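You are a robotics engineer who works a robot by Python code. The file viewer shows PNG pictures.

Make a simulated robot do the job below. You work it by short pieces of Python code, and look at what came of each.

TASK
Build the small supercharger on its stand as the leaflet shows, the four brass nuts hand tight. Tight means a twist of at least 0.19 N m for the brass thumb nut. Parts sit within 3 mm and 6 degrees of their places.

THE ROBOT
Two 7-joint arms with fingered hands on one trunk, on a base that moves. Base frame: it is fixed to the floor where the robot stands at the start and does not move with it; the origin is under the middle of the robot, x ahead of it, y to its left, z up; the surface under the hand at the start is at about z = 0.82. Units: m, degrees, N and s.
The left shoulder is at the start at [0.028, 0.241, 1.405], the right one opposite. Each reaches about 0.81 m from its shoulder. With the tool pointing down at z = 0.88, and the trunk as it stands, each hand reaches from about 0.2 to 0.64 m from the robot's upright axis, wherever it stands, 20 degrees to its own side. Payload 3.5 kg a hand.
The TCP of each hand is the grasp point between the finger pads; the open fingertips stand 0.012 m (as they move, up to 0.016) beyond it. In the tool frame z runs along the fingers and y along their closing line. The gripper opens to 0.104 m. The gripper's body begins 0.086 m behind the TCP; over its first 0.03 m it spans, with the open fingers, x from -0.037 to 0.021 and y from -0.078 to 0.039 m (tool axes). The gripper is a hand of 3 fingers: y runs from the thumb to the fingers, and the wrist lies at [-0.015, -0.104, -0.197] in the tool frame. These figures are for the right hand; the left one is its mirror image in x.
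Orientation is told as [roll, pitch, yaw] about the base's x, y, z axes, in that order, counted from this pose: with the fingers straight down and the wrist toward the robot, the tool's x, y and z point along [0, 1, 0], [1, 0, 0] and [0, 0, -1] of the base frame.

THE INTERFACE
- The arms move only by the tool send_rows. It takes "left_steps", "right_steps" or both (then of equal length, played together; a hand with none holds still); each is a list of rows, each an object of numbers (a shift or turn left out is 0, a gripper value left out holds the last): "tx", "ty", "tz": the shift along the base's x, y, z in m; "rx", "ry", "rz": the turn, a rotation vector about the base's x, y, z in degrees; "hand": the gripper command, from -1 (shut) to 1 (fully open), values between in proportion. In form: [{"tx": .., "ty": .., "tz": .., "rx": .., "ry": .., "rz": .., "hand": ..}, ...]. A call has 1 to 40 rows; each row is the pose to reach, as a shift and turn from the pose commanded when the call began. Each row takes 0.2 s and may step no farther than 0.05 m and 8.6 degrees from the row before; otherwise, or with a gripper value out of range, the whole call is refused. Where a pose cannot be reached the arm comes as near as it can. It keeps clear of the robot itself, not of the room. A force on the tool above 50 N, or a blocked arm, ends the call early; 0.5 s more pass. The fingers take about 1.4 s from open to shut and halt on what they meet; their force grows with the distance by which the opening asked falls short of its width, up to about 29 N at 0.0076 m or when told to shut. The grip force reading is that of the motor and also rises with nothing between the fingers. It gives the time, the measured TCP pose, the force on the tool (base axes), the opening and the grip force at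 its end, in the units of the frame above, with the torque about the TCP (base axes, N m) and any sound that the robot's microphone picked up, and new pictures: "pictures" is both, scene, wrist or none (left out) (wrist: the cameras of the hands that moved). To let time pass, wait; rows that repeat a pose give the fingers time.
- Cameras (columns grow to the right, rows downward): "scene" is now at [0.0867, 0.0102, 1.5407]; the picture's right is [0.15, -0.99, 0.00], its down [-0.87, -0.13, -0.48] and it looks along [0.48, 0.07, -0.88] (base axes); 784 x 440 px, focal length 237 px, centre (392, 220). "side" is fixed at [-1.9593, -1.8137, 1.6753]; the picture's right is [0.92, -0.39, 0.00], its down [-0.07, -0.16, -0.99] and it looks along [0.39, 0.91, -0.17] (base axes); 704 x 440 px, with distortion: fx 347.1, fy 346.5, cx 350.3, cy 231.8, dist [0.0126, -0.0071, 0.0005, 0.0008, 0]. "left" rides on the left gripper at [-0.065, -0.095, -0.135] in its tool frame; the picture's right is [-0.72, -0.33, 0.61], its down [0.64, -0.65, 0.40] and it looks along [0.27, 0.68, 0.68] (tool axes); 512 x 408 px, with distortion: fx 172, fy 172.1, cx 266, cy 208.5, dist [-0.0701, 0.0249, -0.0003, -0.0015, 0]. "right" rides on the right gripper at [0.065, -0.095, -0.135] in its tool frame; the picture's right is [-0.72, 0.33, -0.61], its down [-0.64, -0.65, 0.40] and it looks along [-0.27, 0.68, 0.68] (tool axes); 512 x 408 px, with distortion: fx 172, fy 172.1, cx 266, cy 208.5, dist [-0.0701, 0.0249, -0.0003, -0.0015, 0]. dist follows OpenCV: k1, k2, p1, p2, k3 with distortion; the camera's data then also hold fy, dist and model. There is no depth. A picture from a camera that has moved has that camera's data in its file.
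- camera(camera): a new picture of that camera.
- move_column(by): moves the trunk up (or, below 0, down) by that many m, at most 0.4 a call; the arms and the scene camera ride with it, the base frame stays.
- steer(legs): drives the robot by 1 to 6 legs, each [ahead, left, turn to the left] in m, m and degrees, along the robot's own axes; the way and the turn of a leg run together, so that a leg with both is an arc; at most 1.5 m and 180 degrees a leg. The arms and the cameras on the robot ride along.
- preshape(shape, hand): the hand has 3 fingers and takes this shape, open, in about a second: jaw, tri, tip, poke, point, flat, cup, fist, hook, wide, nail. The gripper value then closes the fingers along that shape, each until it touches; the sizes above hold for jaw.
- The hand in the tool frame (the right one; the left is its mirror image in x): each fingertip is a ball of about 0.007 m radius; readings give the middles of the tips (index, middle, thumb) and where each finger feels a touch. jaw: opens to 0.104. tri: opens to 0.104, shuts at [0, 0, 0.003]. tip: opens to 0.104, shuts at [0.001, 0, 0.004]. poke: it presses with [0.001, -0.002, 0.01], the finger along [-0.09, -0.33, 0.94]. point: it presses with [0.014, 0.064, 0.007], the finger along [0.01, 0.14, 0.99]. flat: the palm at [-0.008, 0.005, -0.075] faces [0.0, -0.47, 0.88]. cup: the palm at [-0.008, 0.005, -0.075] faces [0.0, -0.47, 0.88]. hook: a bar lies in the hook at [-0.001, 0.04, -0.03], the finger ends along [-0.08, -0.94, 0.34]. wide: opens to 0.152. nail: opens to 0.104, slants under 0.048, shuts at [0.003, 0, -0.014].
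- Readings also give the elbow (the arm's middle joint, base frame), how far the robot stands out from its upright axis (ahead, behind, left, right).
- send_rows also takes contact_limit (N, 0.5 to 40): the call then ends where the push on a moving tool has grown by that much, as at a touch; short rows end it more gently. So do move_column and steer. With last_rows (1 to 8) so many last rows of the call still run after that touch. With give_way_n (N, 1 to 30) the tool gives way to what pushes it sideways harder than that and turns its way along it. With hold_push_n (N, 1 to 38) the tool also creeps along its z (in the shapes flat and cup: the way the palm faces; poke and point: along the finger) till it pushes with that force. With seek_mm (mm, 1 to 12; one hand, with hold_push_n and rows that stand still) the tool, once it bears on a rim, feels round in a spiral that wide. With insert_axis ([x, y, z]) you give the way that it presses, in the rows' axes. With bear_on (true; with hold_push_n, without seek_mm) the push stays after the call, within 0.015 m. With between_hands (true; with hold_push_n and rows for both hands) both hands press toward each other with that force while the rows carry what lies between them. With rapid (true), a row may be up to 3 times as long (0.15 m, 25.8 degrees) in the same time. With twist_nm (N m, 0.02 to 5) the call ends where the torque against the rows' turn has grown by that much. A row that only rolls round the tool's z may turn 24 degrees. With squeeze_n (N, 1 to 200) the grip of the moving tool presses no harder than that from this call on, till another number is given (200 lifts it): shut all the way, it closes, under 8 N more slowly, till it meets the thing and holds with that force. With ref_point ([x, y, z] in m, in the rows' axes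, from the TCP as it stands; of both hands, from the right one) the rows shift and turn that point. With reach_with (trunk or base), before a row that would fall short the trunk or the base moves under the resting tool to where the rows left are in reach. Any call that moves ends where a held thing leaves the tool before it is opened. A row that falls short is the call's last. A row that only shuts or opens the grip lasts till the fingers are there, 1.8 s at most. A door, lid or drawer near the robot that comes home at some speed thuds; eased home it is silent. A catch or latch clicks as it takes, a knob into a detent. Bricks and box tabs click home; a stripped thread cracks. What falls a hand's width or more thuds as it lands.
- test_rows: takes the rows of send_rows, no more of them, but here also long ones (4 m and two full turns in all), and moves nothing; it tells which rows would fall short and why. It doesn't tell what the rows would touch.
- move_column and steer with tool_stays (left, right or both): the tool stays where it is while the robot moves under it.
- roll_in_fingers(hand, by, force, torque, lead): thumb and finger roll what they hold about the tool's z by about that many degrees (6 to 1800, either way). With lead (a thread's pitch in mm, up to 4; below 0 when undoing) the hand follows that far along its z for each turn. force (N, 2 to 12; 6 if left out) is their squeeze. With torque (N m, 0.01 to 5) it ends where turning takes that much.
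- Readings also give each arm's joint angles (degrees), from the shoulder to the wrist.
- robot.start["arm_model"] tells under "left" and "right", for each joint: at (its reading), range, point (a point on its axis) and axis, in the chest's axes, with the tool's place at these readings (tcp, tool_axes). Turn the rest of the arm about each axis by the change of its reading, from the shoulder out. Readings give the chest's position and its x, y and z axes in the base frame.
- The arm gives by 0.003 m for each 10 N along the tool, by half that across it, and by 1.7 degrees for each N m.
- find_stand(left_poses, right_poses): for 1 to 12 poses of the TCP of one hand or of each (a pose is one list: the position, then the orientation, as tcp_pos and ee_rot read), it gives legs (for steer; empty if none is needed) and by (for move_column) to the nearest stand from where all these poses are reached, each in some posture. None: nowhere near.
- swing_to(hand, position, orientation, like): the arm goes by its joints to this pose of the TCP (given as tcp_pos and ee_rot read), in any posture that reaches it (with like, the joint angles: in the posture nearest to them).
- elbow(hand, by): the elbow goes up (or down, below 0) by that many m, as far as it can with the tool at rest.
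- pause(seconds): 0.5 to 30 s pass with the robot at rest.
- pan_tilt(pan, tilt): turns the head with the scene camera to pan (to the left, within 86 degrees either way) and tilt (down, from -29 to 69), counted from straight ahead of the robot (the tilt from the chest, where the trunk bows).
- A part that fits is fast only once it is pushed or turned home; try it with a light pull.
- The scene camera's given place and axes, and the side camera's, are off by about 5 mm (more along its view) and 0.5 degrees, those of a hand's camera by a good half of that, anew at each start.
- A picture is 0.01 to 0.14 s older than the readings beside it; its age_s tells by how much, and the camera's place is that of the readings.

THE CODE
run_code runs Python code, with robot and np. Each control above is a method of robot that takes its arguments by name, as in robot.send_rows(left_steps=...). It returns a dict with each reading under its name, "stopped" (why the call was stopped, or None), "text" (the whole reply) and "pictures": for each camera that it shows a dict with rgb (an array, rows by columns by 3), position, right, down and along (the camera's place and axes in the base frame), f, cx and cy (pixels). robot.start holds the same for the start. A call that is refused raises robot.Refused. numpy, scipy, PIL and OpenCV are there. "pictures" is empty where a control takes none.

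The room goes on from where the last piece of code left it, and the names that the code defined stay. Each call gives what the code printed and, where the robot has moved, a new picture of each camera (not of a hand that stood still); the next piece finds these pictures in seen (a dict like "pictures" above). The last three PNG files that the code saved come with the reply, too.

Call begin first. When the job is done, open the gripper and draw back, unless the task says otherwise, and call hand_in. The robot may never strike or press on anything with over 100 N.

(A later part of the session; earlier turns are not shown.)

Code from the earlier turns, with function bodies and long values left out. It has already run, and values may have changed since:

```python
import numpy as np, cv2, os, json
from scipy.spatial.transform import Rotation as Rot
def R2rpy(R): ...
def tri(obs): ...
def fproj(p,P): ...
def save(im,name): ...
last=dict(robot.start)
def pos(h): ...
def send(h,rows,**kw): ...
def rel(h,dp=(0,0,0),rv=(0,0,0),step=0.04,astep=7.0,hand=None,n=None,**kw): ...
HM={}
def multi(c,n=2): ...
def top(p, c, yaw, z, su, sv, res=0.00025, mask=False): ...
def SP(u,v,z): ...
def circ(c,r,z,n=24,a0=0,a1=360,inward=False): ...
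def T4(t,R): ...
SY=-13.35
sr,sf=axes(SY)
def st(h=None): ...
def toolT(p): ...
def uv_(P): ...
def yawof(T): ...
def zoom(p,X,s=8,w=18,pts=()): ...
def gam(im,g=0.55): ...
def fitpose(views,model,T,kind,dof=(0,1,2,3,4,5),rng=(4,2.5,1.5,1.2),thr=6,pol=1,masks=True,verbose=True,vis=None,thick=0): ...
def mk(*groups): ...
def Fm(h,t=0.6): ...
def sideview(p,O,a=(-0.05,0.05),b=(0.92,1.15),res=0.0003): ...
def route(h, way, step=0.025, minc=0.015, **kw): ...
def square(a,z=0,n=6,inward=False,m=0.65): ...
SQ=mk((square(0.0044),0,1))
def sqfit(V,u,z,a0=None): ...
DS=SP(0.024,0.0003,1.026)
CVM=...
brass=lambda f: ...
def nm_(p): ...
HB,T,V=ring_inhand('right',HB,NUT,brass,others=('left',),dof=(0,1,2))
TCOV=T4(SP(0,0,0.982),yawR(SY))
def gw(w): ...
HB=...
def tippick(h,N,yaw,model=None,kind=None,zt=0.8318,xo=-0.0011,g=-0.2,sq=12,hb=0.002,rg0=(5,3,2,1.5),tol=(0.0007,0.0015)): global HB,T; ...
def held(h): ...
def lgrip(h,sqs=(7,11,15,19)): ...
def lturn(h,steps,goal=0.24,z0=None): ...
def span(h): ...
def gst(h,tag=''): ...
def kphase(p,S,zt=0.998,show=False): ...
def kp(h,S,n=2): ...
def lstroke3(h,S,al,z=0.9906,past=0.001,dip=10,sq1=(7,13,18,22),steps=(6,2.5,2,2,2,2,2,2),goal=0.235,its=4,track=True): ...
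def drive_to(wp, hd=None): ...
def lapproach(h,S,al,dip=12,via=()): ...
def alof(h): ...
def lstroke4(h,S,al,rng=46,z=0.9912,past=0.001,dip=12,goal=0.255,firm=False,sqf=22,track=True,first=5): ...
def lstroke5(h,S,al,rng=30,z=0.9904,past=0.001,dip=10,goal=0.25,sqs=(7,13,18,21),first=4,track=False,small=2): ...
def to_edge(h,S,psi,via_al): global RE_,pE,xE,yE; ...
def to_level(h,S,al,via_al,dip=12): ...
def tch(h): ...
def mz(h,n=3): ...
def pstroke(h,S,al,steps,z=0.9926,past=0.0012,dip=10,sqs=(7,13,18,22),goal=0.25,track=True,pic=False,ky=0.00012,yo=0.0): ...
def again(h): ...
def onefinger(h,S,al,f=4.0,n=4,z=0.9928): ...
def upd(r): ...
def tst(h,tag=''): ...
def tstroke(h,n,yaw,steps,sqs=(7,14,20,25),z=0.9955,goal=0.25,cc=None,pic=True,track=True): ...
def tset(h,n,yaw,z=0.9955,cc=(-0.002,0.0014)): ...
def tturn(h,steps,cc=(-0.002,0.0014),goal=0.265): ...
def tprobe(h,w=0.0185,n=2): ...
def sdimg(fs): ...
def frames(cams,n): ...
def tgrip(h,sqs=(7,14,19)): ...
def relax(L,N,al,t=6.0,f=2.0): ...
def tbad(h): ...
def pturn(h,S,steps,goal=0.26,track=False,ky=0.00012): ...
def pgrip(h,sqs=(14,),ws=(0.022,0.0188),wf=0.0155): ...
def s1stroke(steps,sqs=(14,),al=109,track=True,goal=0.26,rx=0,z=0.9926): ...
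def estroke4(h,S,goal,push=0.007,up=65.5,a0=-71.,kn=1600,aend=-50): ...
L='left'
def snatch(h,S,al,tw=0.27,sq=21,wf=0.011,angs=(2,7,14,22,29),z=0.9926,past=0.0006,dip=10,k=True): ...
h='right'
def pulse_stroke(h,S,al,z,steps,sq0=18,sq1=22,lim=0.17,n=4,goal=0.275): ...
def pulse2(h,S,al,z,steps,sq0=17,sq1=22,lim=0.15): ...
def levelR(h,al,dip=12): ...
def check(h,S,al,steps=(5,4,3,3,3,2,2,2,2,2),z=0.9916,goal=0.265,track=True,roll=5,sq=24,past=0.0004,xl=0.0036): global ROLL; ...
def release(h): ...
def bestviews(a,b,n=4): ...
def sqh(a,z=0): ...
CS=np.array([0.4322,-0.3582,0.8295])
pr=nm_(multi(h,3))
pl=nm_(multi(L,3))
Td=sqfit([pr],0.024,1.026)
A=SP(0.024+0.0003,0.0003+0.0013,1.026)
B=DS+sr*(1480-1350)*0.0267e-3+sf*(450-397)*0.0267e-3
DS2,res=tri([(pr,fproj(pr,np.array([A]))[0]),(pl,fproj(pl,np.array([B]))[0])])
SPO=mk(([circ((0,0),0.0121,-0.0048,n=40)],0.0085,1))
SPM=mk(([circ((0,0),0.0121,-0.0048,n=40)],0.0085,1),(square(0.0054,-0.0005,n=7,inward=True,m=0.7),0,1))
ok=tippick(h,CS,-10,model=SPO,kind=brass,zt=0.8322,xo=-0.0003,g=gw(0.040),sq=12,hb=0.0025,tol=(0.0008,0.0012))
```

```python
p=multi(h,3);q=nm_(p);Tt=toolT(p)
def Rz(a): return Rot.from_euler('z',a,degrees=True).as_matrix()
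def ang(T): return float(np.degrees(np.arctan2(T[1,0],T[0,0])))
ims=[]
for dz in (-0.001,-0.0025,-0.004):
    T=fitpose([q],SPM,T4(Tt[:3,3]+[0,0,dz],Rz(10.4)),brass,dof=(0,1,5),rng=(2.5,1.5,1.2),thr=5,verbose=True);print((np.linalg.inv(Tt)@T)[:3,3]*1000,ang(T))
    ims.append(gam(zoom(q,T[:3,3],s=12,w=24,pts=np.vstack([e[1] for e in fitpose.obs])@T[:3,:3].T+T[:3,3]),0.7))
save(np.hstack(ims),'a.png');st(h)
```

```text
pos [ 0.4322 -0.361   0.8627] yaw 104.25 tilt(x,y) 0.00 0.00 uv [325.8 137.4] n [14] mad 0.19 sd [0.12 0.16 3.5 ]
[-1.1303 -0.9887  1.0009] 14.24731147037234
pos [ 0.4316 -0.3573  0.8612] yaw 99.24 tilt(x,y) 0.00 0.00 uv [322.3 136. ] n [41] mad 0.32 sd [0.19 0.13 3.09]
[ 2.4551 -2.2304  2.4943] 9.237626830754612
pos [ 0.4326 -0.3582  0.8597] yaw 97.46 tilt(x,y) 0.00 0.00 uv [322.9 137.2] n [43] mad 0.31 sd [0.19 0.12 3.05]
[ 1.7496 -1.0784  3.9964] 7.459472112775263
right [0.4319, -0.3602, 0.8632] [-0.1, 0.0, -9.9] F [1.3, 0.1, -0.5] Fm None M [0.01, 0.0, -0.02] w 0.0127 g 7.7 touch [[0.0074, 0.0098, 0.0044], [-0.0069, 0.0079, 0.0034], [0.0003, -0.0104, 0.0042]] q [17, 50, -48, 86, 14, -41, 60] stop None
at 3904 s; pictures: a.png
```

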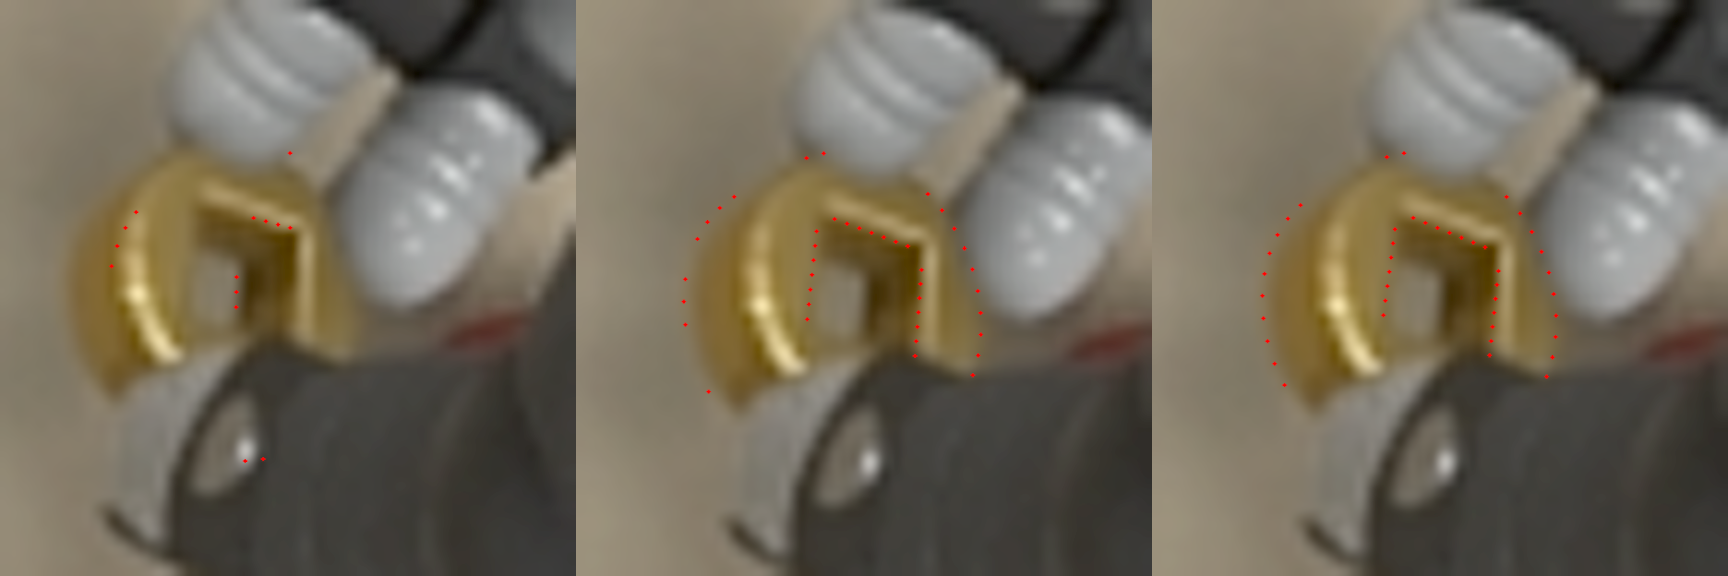

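```python
rel(h,[0,0,0.8365-pos(h)[2]],step=0.006);st(h)
rel(h,[0,0,-0.003],step=0.001,contact_limit=2.5);st(h)
send(h,[{'hand':gw(0.034)}]*3);st(h)
for i in range(6):
    F=Fm(h,0.5);print(toolT(multi(h,1))[:3,3].round(4),pos(h),F,last.get('right_touch'))
    if F[2]>1.0: break
    rel(h,[0,0,-0.0009])
p=multi(h,3);q=nm_(p);Tt=toolT(p)
T=fitpose([q],SPM,T4(np.r_[Tt[:2,3],0.8285],Rz(10.4)),brass,dof=(0,1,5),rng=(2.5,1.5,1.2),thr=5,verbose=True);print((np.linalg.inv(Tt)@T)[:3,3]*1000,ang(T))
save(gam(zoom(q,T[:3,3],s=14,w=28,pts=np.vstack([e[1] for e in fitpose.obs])@T[:3,:3].T+T[:3,3]),0.7),'a.png')
```

```text
right [0.4353, -0.3601, 0.839] [-0.1, 0.0, -9.9] F [-0.1, -0.8, 0.3] Fm None M [-0.01, 0.0, -0.03] w 0.0133 g 8.6 touch [[0.0081, 0.0095, 0.005], [-0.0057, 0.0077, 0.0038], [0.0002, -0.0108, 0.0041]] q [17, 46, -48, 80, 12, -37, 59] stop None
right [0.4337, -0.3599, 0.8359] [-0.1, 0.0, -9.9] F [0.2, 0.4, 0.3] Fm None M [0.01, -0.03, 0.01] w 0.0133 g 8.6 touch [[0.008, 0.0094, 0.0053], [-0.0063, 0.0077, 0.004], [0.0012, -0.0112, 0.0046]] q [16, 46, -48, 79, 12, -36, 59] stop None
right [0.4338, -0.3599, 0.8361] [-0.1, 0.0, -9.9] F [-0.4, 0.5, 0.1] Fm [-0.02, -0.16, -0.27] M [0.04, -0.03, 0.01] w 0.0348 g 0.0 touch None q [16, 46, -48, 79, 12, -36, 59] stop None
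[ 0.4341 -0.3595  0.8349] [ 0.4339 -0.3599  0.8361] [0.1  0.08 0.2 ] None
[ 0.434  -0.3596  0.8328] [ 0.434  -0.3597  0.8334] [0.08 0.   0.43] None
[ 0.434  -0.3596  0.8328] [ 0.434  -0.3597  0.8334] [0.   0.23 0.28] None
[ 0.4336 -0.3609  0.8324] [ 0.4336 -0.3614  0.8327] [-0.03 -0.39  2.31] [[0.0136, 0.0261, 0.0115], None, [0.0026, -0.0292, 0.0118]]
pos [ 0.435  -0.3603  0.8285] yaw 96.97 tilt(x,y) 0.00 0.00 uv [324.4 139.9] n [59] mad 0.19 sd [0.05 0.07 1.08]
[0.9127 1.2597 3.9013] 6.972621351529294
at 3911 s; pictures: scene, right, side, a.png
```

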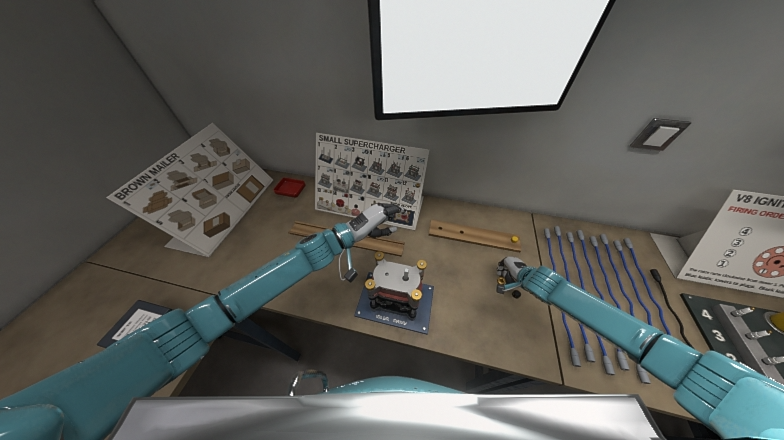

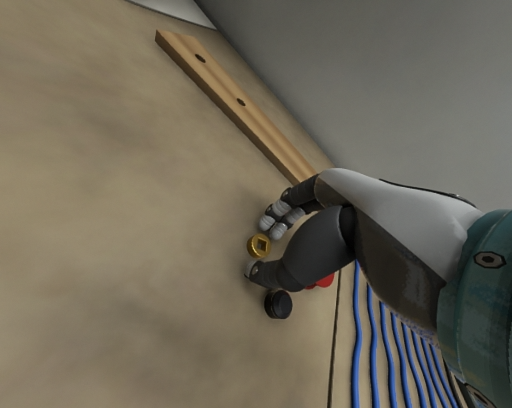

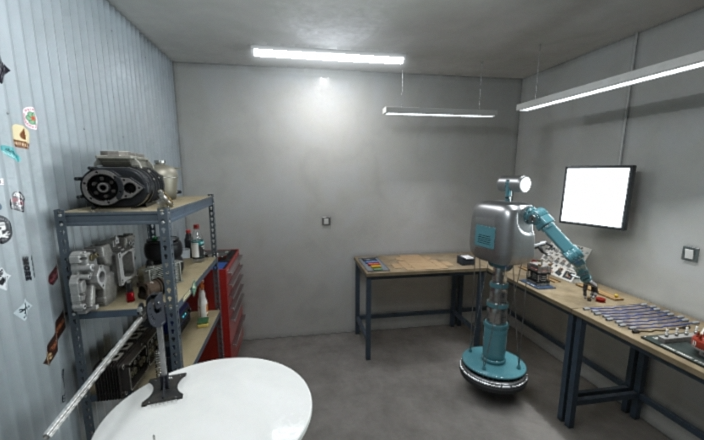

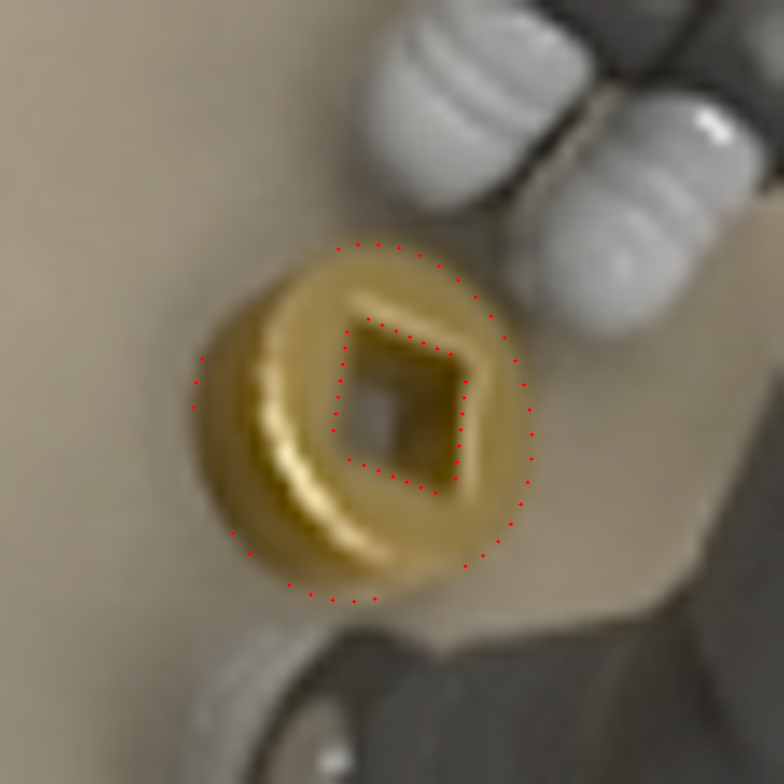

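```python
send(h,[{'hand':-1}]*4,squeeze_n=8,hold_push_n=2.5);st(h)
for i in range(3):
    if last['right_finger_force']>5: break
    send(h,[{'hand':-1}]*3);st(h)
print(last['right_fingertips'])
rel(h,[0,0,0.02],step=0.006);st(h)
def spm(z=0.004,a=None,others=(),dof=(0,1,5),show=True,model=None,kind=None,rng=(2.5,1.5,1.2)):
    global HB,T,V
    model=model or SPM;kind=kind or brass
    p=multi(h,3);q=nm_(p);Tt=toolT(p);V=[q]+[nm_(multi(o,2)) for o in others]
    T0=Tt@HB if a is None else T4(Tt[:3,3]+[0,0,-z],Rz(a))
    T=fitpose(V,model,T0,kind,dof=dof,rng=rng,thr=5,verbose=True);HB=np.linalg.inv(Tt)@T
    print('in hand',(HB[:3,3]*1000).round(1),'ang',round(ang(T),1),'tool yaw',round(R2rpy(Tt[:3,:3])[2],1))
    if show: save(np.hstack([gam(zoom(v,T[:3,3],s=14 if i==0 else 7,w=28 if i==0 else 56,pts=fitpose.obs[i][1]@T[:3,:3].T+T[:3,3]),0.7) for i,v in enumerate(V)]),'a.png')
spm(0.0037,7)
```

```text
right [0.4333, -0.3597, 0.8334] [-0.1, 0.0, -9.9] F [0.2, 0.0, 1.9] Fm [-0.86, 0.26, 2.68] M [-0.02, -0.02, -0.01] w 0.0114 g 4.8 touch [[0.0076, 0.0095, 0.0075], [-0.0064, 0.006, 0.0046], [0.0009, -0.0153, 0.0051]] q [17, 45, -48, 78, 12, -36, 59] stop None
right [0.4332, -0.3592, 0.8335] [-0.1, -0.1, -9.9] F [1.1, -0.3, 1.9] Fm [-0.14, -0.48, 1.64] M [-0.02, -0.02, 0.02] w 0.0101 g 8.7 touch [[0.0079, 0.0098, 0.0057], [-0.0061, 0.007, 0.0038], [0.0001, -0.0121, 0.0037]] q [16, 45, -48, 79, 12, -36, 59] stop None
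[[0.009, 0.014, 0.0057], [-0.009, 0.0127, 0.0039], [-0.0017, -0.017, 0.0042]]
right [0.4337, -0.3606, 0.8536] [-0.1, 0.0, -9.9] F [0.2, -1.1, 0.3] Fm None M [-0.01, -0.01, 0.0] w 0.0101 g 8.4 touch [[0.0075, 0.009, 0.006], [-0.0074, 0.0071, 0.0041], [0.0006, -0.0119, 0.0037]] q [16, 48, -47, 84, 13, -39, 59] stop None
pos [ 0.4332 -0.3586  0.8493] yaw 96.32 tilt(x,y) 0.00 0.00 uv [323.2 137.8] n [47] mad 0.41 sd [0.21 0.19 3.21]
in hand [ 1.7 -1.   3.7] ang 6.3 tool yaw -9.9
at 3915 s; pictures: scene, right, side, a.png
```

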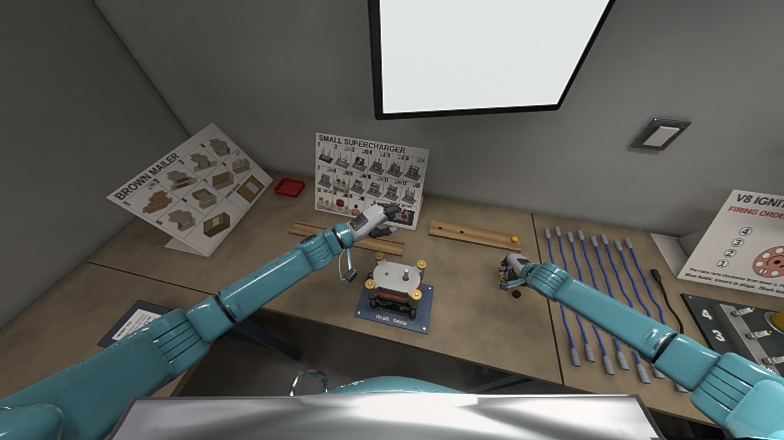

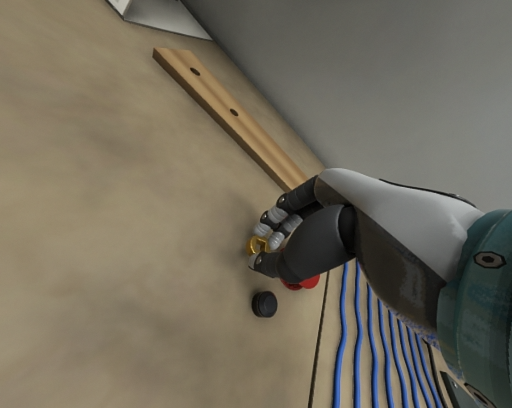

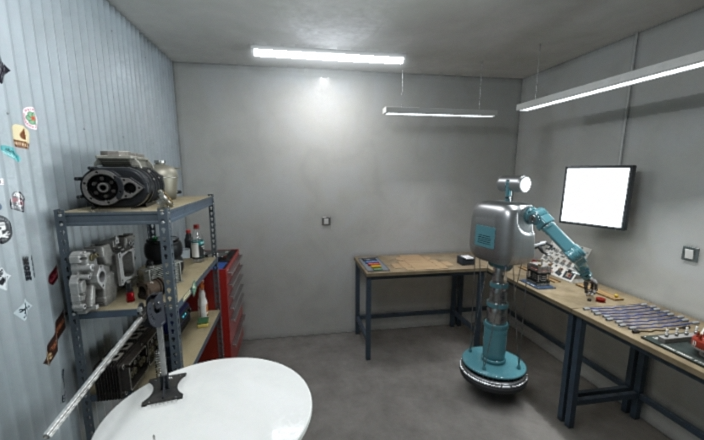

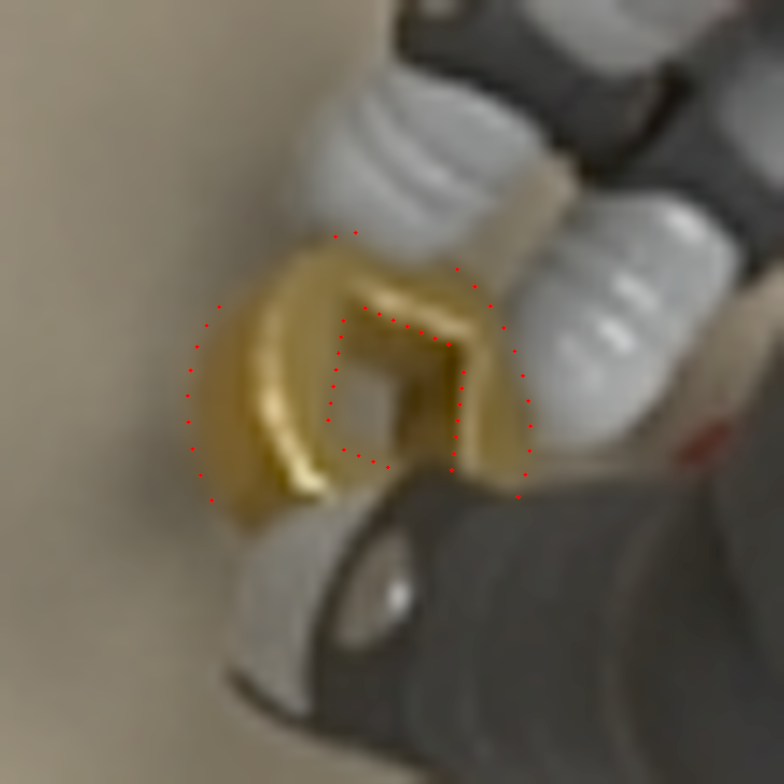

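```python
send(h,[{'ty':0.012,'rz':6},{'ty':0.024,'rz':12},{'ty':0.036,'rz':18},{'ty':0.048,'rz':24}]);st(h)
upd(robot.pause(seconds=2));st(h);print(last['right_fingertips'])
spm(dof=(0,1,5))
```

```text
right [0.4345, -0.3119, 0.8546] [-0.1, -0.3, 13.8] F [-1.1, -0.5, -0.8] Fm None M [0.01, 0.01, -0.04] w 0.0079 g 8.2 touch [[0.0082, 0.0099, 0.005], [-0.007, 0.0065, 0.0037], [0.0018, -0.0116, 0.0044]] q [25, 50, -61, 83, 28, -27, 37] stop None
right [0.4342, -0.3121, 0.8546] [-0.1, -0.2, 13.6] F [0.6, -0.5, -0.4] Fm [0.08, -0.15, -0.37] M [0.0, 0.0, -0.01] w 0.0085 g 7.8 touch [[0.0095, 0.0092, 0.0047], [-0.0067, 0.007, 0.0035], [0.0007, -0.0125, 0.0034]] q [25, 51, -61, 83, 28, -27, 37] stop None
[[0.0104, 0.0123, 0.0049], [-0.0091, 0.0112, 0.0043], [-0.0003, -0.0173, 0.0036]]
pos [ 0.432  -0.3103  0.851 ] yaw 114.54 tilt(x,y) -0.20 -0.04 uv [276.5 125.6] n [44] mad 0.33 sd [0.16 0.15 2.76]
in hand [ 2.4 -1.3  3.7] ang 24.5 tool yaw 13.7
at 3918 s; pictures: scene, right, side, a.png
```

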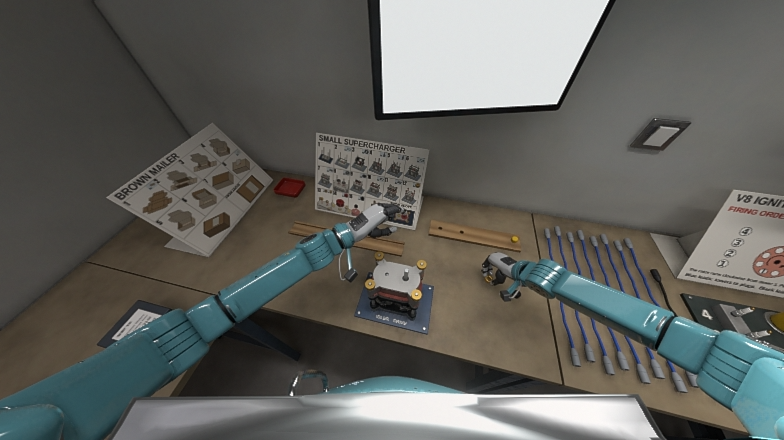

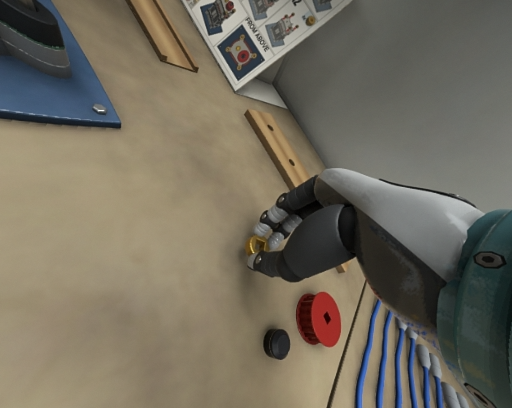

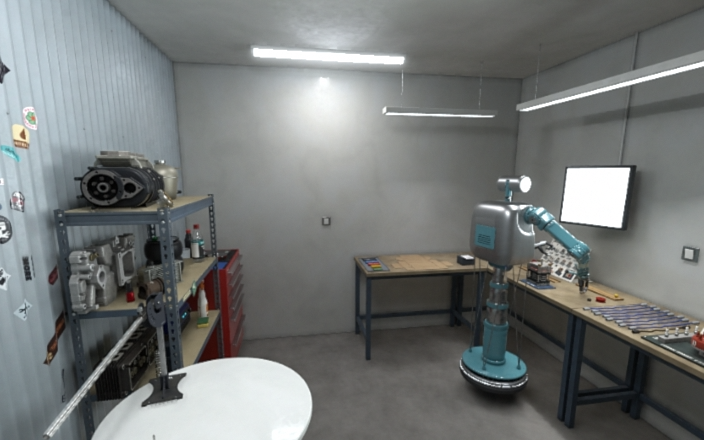

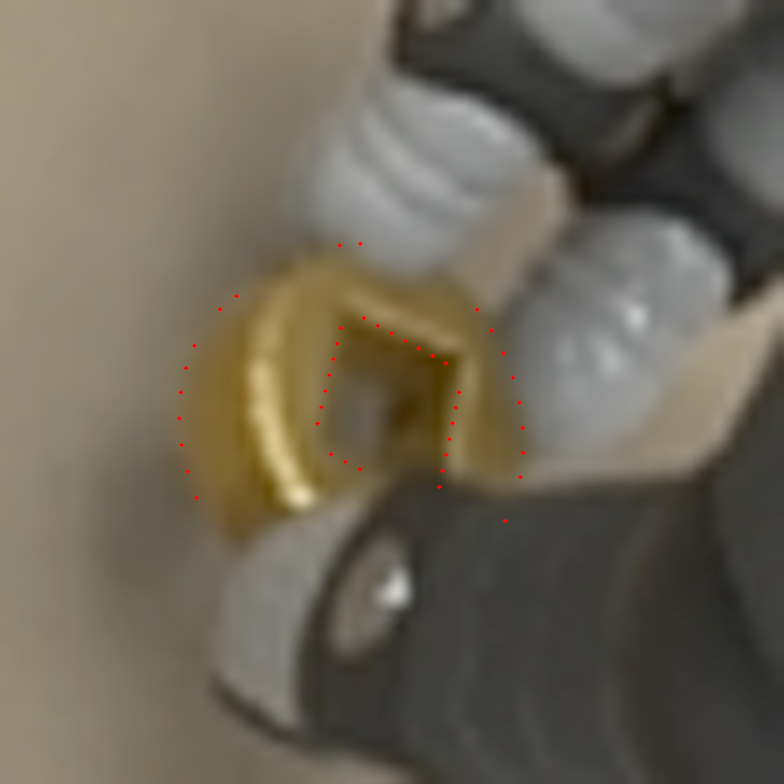

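```python
for k in range(2):
    send(h,[{'ty':0.010*i,'tx':-0.004*i,'rz':5.0*i} for i in range(1,5)]);upd(robot.pause(seconds=1.5));st(h);print(last['right_fingertips'])
    spm(dof=(0,1,5))
```

```text
right [0.4173, -0.2727, 0.853] [0.0, -0.2, 34.0] F [-0.6, -0.7, -0.9] Fm [0.06, -0.07, -0.16] M [-0.02, -0.04, 0.03] w 0.0082 g 8.2 touch [[0.0092, 0.0087, 0.0052], [-0.0055, 0.0073, 0.0039], [0.0003, -0.012, 0.0039]] q [38, 52, -81, 82, 49, -17, 13] stop None
[[0.0104, 0.0123, 0.0049], [-0.0084, 0.0121, 0.0051], [-0.0009, -0.0167, 0.0043]]
pos [ 0.4155 -0.2713  0.8496] yaw 140.32 tilt(x,y) -0.06 -0.25 uv [242.3 100.4] n [37] mad 0.22 sd [0.08 0.09 1.75]
in hand [ 2.5 -1.   3.7] ang 50.3 tool yaw 34.0
right [0.4023, -0.2306, 0.8516] [0.2, 0.0, 54.2] F [-0.7, 0.1, 0.3] Fm [-0.02, 0.06, -0.23] M [0.0, 0.0, -0.02] w 0.0087 g 8.6 touch [[0.0085, 0.0088, 0.0052], [-0.0046, 0.0077, 0.0036], [0.0018, -0.0119, 0.0038]] q [55, 48, -105, 80, 98, -10, -38] stop None
[[0.01, 0.014, 0.0047], [-0.0082, 0.0113, 0.004], [0.0003, -0.0167, 0.0042]]
pos [ 0.399  -0.2294  0.8481] yaw 166.29 tilt(x,y) 0.33 -0.18 uv [205.3  74.7] n [22] mad 0.14 sd [0.06 0.1  1.8 ]
in hand [ 3.  -1.1  3.7] ang 76.3 tool yaw 54.1
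at 3923 s; pictures: scene, right, side, a.png
```

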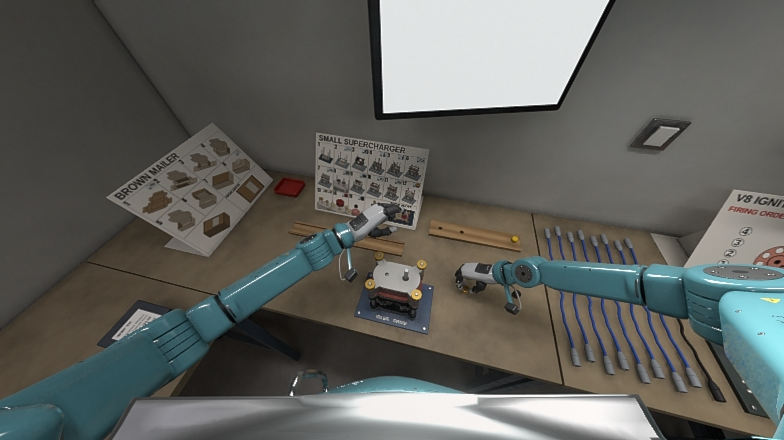

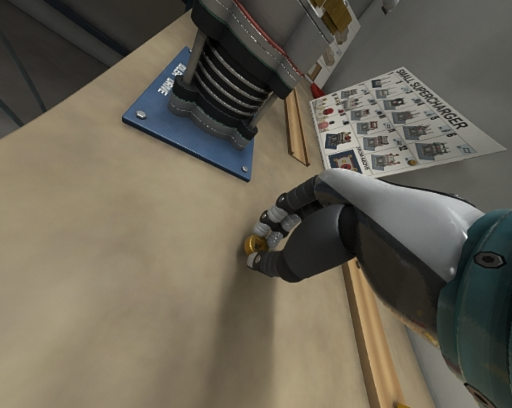

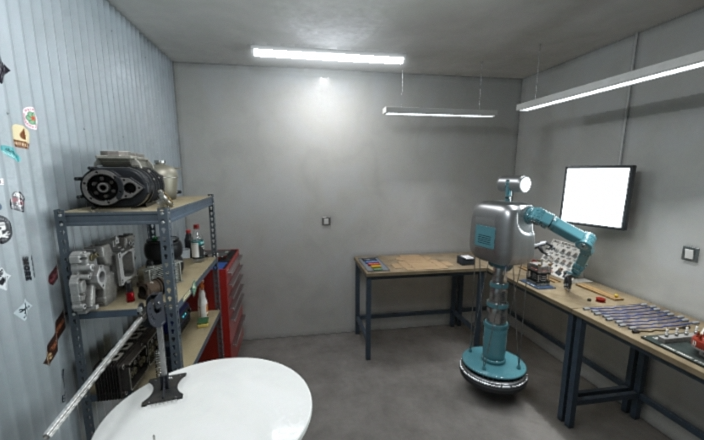

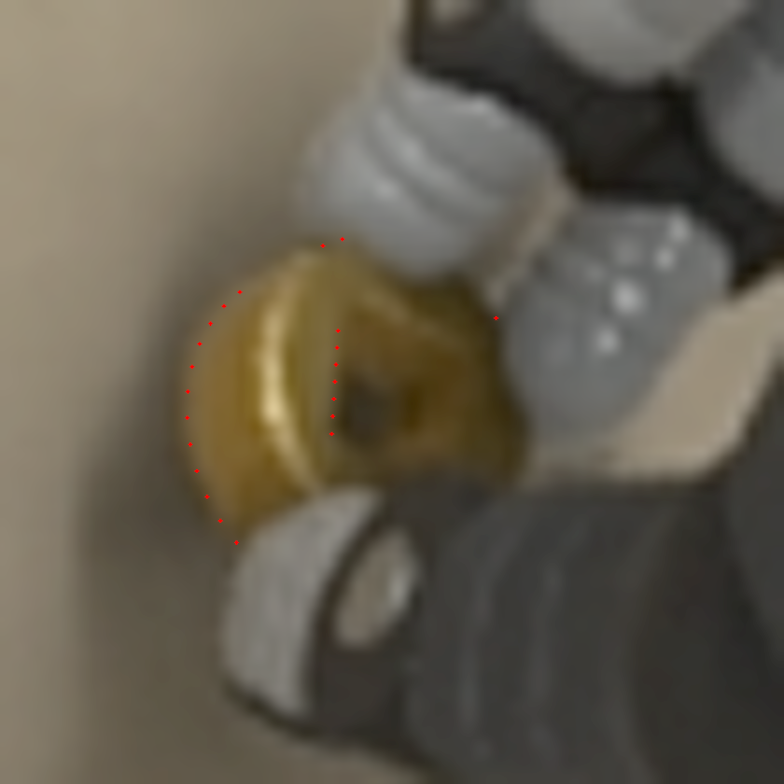

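```python
ok=route(h,[(np.array([0.40,-0.20,0.98]),[0,0,54]),(np.array([0.385,-0.13,1.05]),[0,0,54]),(np.r_[DS2[:2],1.053],[0,0,54])],step=0.03,minc=0.01);st(h);print(last['right_fingertips'])
p=multi(h,3);q=nm_(p);Tt=toolT(p);pl=nm_(multi(L,3));X=(Tt@HB)[:3,3]
save(np.hstack([gam(zoom(q,X,s=14,w=32),0.7),gam(zoom(pl,X-[0,0,0.01],s=7,w=64),0.7)]),'a.png')
```

```text
worst (0.037, 'drive', 0, array([ 0.369, -0.037,  1.053]))
goto err [ 0.0023  0.0021 -0.0009] [-0.   0.1  0.4]
right [0.3687, -0.0377, 1.0547] [0.1, 0.3, 54.1] F [0.0, -0.8, -0.3] Fm None M [-0.05, 0.0, 0.02] w 0.0091 g 8.1 touch [[0.0087, 0.0091, 0.005], [-0.0064, 0.0066, 0.0037], [0.0017, -0.012, 0.0043]] q [67, 38, -91, 119, 45, -54, 36] stop None
[[0.01, 0.014, 0.0047], [-0.0097, 0.0108, 0.0041], [0.0002, -0.0166, 0.0041]]
at 3927 s; pictures: scene, right, side, a.png
```

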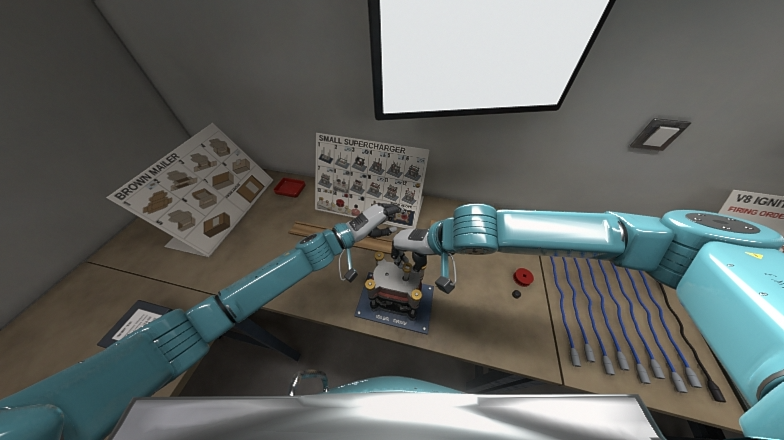

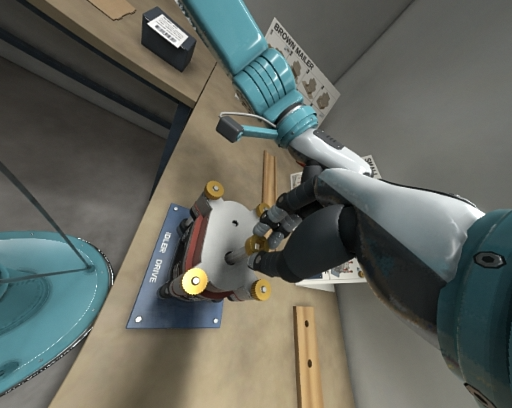

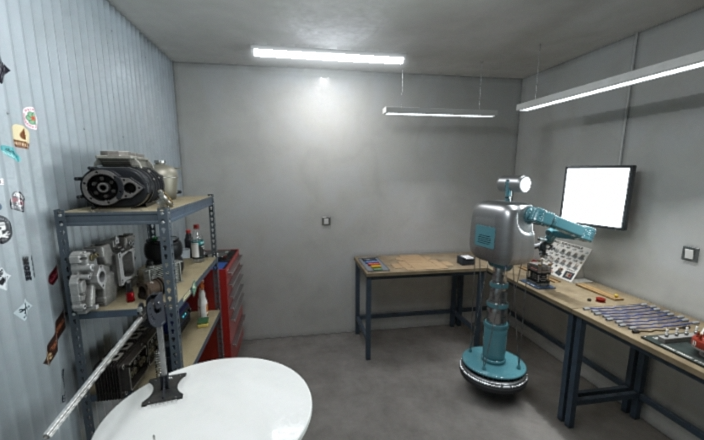

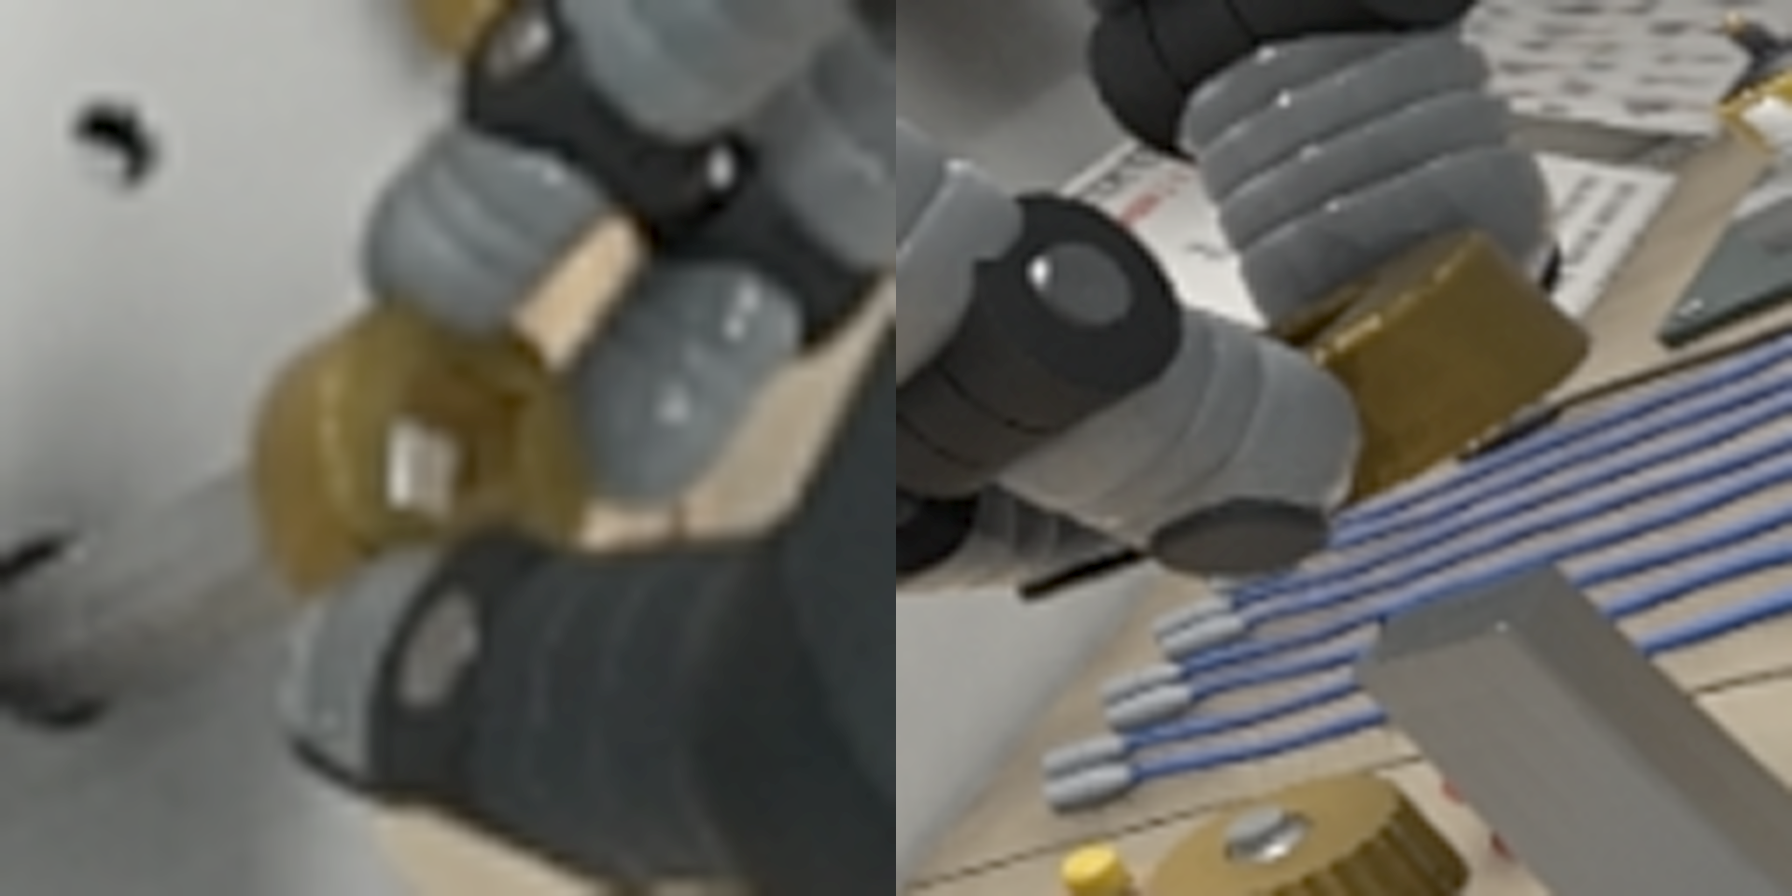

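```python
a=gam(sideview(pl,DS2,a=(-0.022,0.022),b=(1.018,1.062),res=0.00005),0.65)
b=gam(top(q,DS2,SY,1.050,0.022,0.022,0.00005),0.6)
save(np.hstack([a[:880,:880],b[:880,:880]]),'a.png');print(uv_(np.array(pl['position'])),uv_(np.array(q['position'])),X)
```

```text
[-0.0823 -0.0469  1.066 ] [ 0.0851 -0.0944  1.1846] [ 0.3659 -0.0368  1.0509]
at 3927 s; pictures: a.png
```

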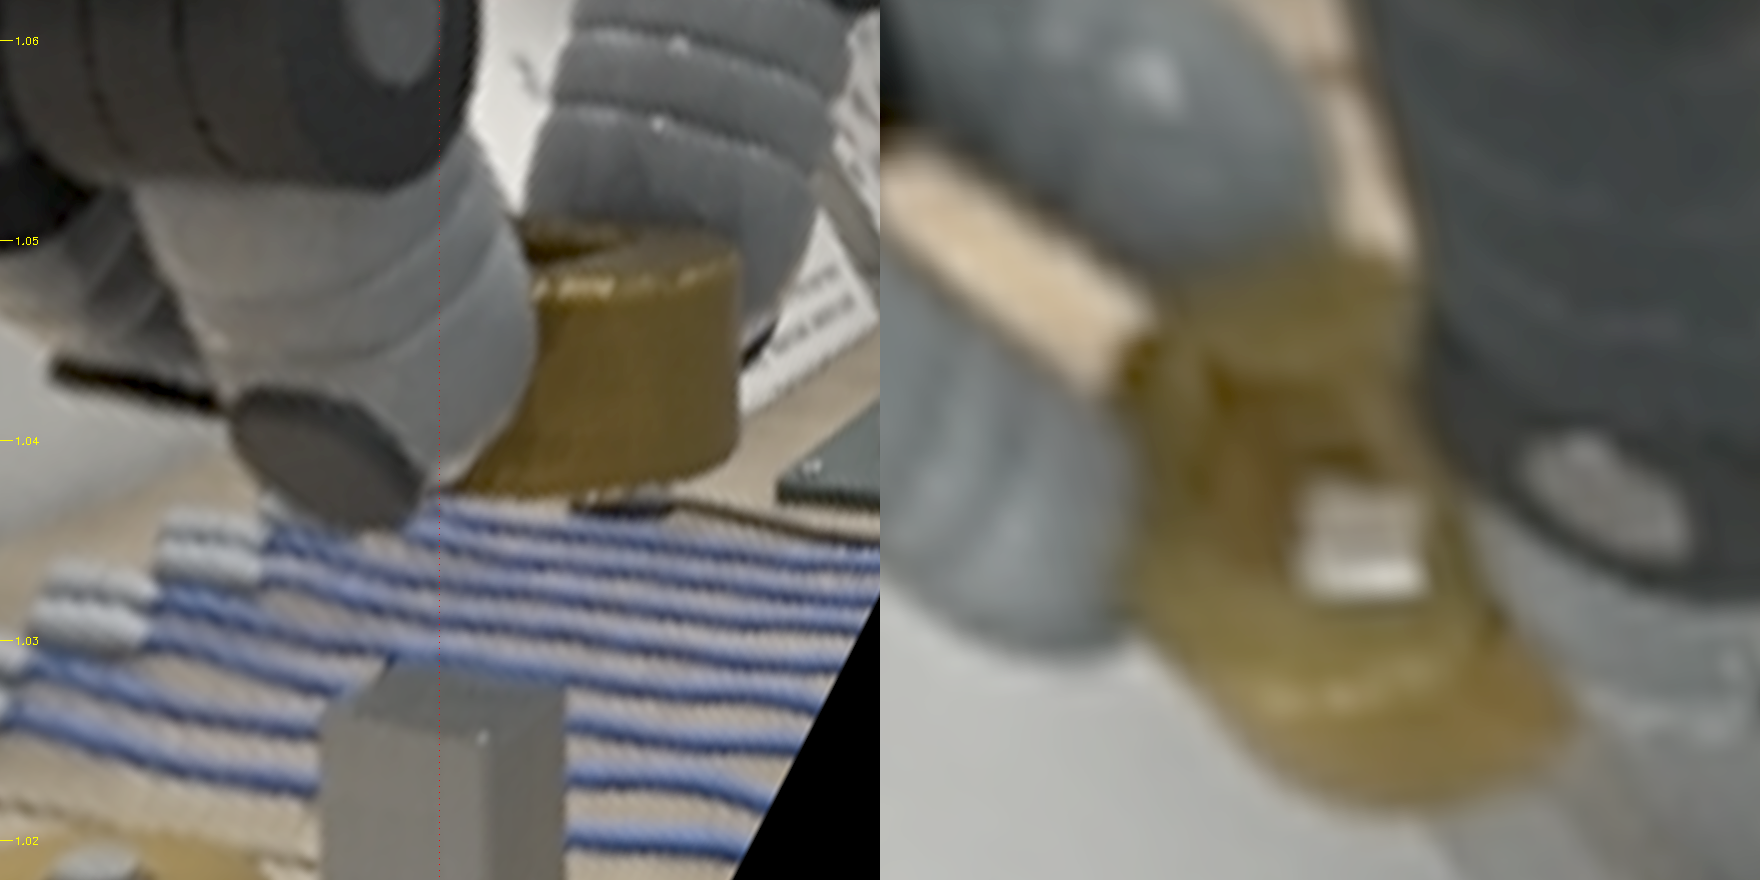

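```python
def two(X0=None,zt=None,zl=(1.012,1.056),n=3):
    global q,pl,Tt
    X0=DS2 if X0 is None else X0
    p=multi(h,n);q=nm_(p);Tt=toolT(p);pl=nm_(multi(L,n));zt=Tt[2,3]-0.005 if zt is None else zt
    a=gam(sideview(pl,X0,a=(-0.022,0.022),b=zl,res=0.00007),0.65)[:628,:628]
    b=gam(top(q,X0,SY,zt,0.022,0.022,0.00007),0.6)[:628,:628].copy();b[314,::6]=(255,0,0);b[::6,314]=(255,0,0)
    c=gam(sideview(q,X0,a=(-0.022,0.022),b=(0.975,1.063),res=0.00014),0.6)[:628];c=cv2.resize(c,(628,628))
    save(np.hstack([a,b,c]),'a.png');print('TCP',(uv_(Tt[:3,3])*1000).round(1),'zt',round(zt,4));st(h)
rel(h,sr*0.0002+sf*0.0026+[0,0,-0.0075],step=0.004)
two()
```

```text
TCP [  26.4    3.9 1044.9] zt 1.0399
right [0.3713, -0.0385, 1.0452] [0.2, 0.3, 54.1] F [-1.1, 0.0, -0.2] Fm None M [0.0, 0.02, -0.03] w 0.0091 g 8.1 touch [[0.0091, 0.009, 0.0048], [-0.0062, 0.0072, 0.0039], [0.001, -0.0118, 0.0042]] q [66, 38, -92, 118, 44, -52, 35] stop None
at 3928 s; pictures: scene, right, side, a.png
```

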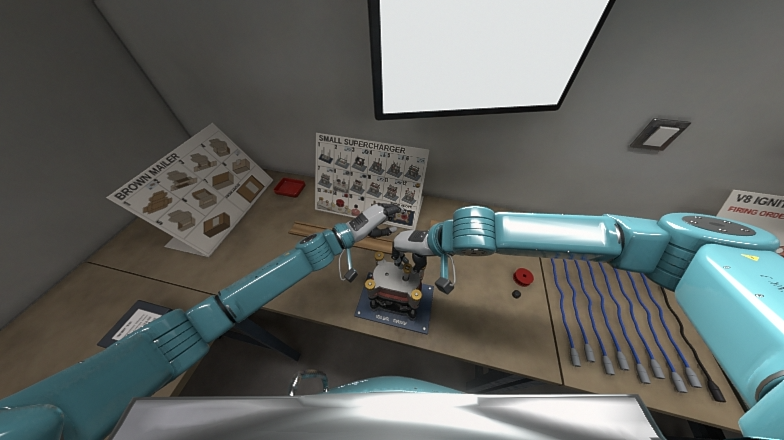

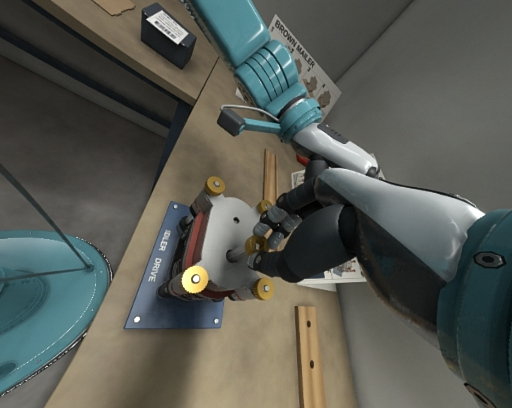

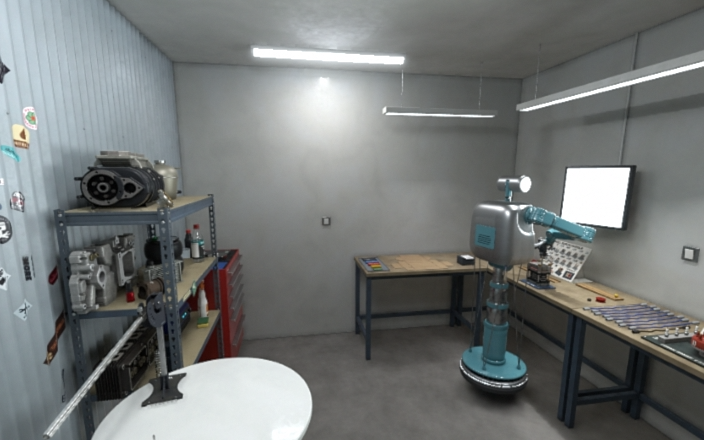

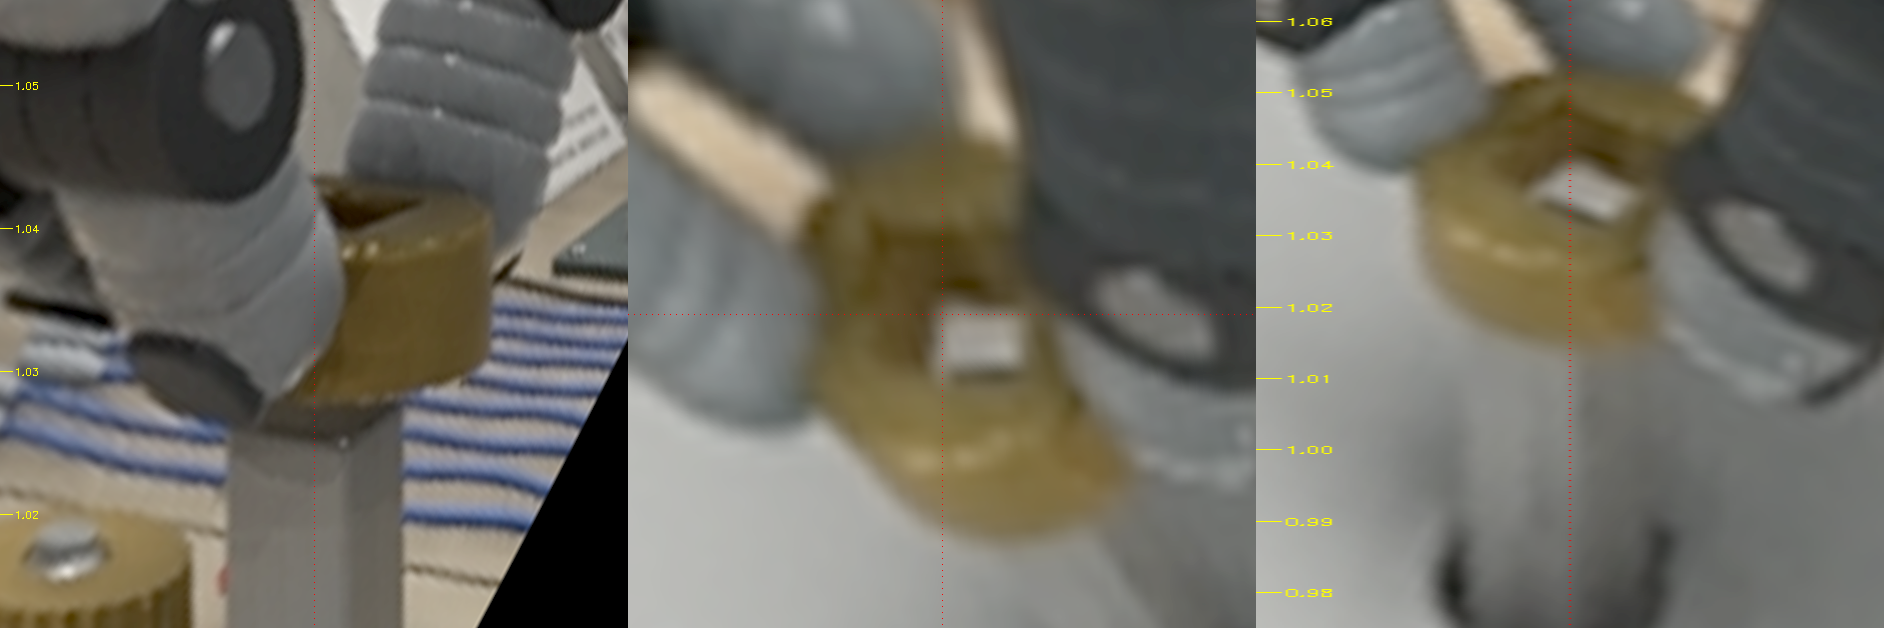

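```python
def sv(v,X0):
    c=gam(sideview(v,X0,a=(-0.022,0.022),b=(0.965,1.053),res=0.00014),0.6)[:628];return cv2.resize(c,(628,628))
save(np.hstack([sv(pr,DS2),sv(q,DS2)]),'a.png')
for v in (pr,q):
    v2=dict(v);v2['mask']=HM[h];TC_=fitpose([v2],CVM,TCOV,'gray',dof=(0,1,5),rng=(3,2,1.5,1.2))
print(uv_(np.array(pr['position'])),uv_(np.array(q['position'])))
```

```text
pos [ 0.3741 -0.0124  0.982 ] yaw -13.90 tilt(x,y) 0.00 0.00 uv [-0.   0.4] n [83] mad 0.38 sd [0.16 0.18 0.24]
pos [ 0.3744 -0.0117  0.982 ] yaw -13.65 tilt(x,y) 0.00 0.00 uv [-0.7  0.5] n [84] mad 0.42 sd [0.18 0.21 0.22]
[ 0.1057 -0.0952  1.1814] [ 0.086  -0.0915  1.175 ]
at 3928 s; pictures: a.png
```

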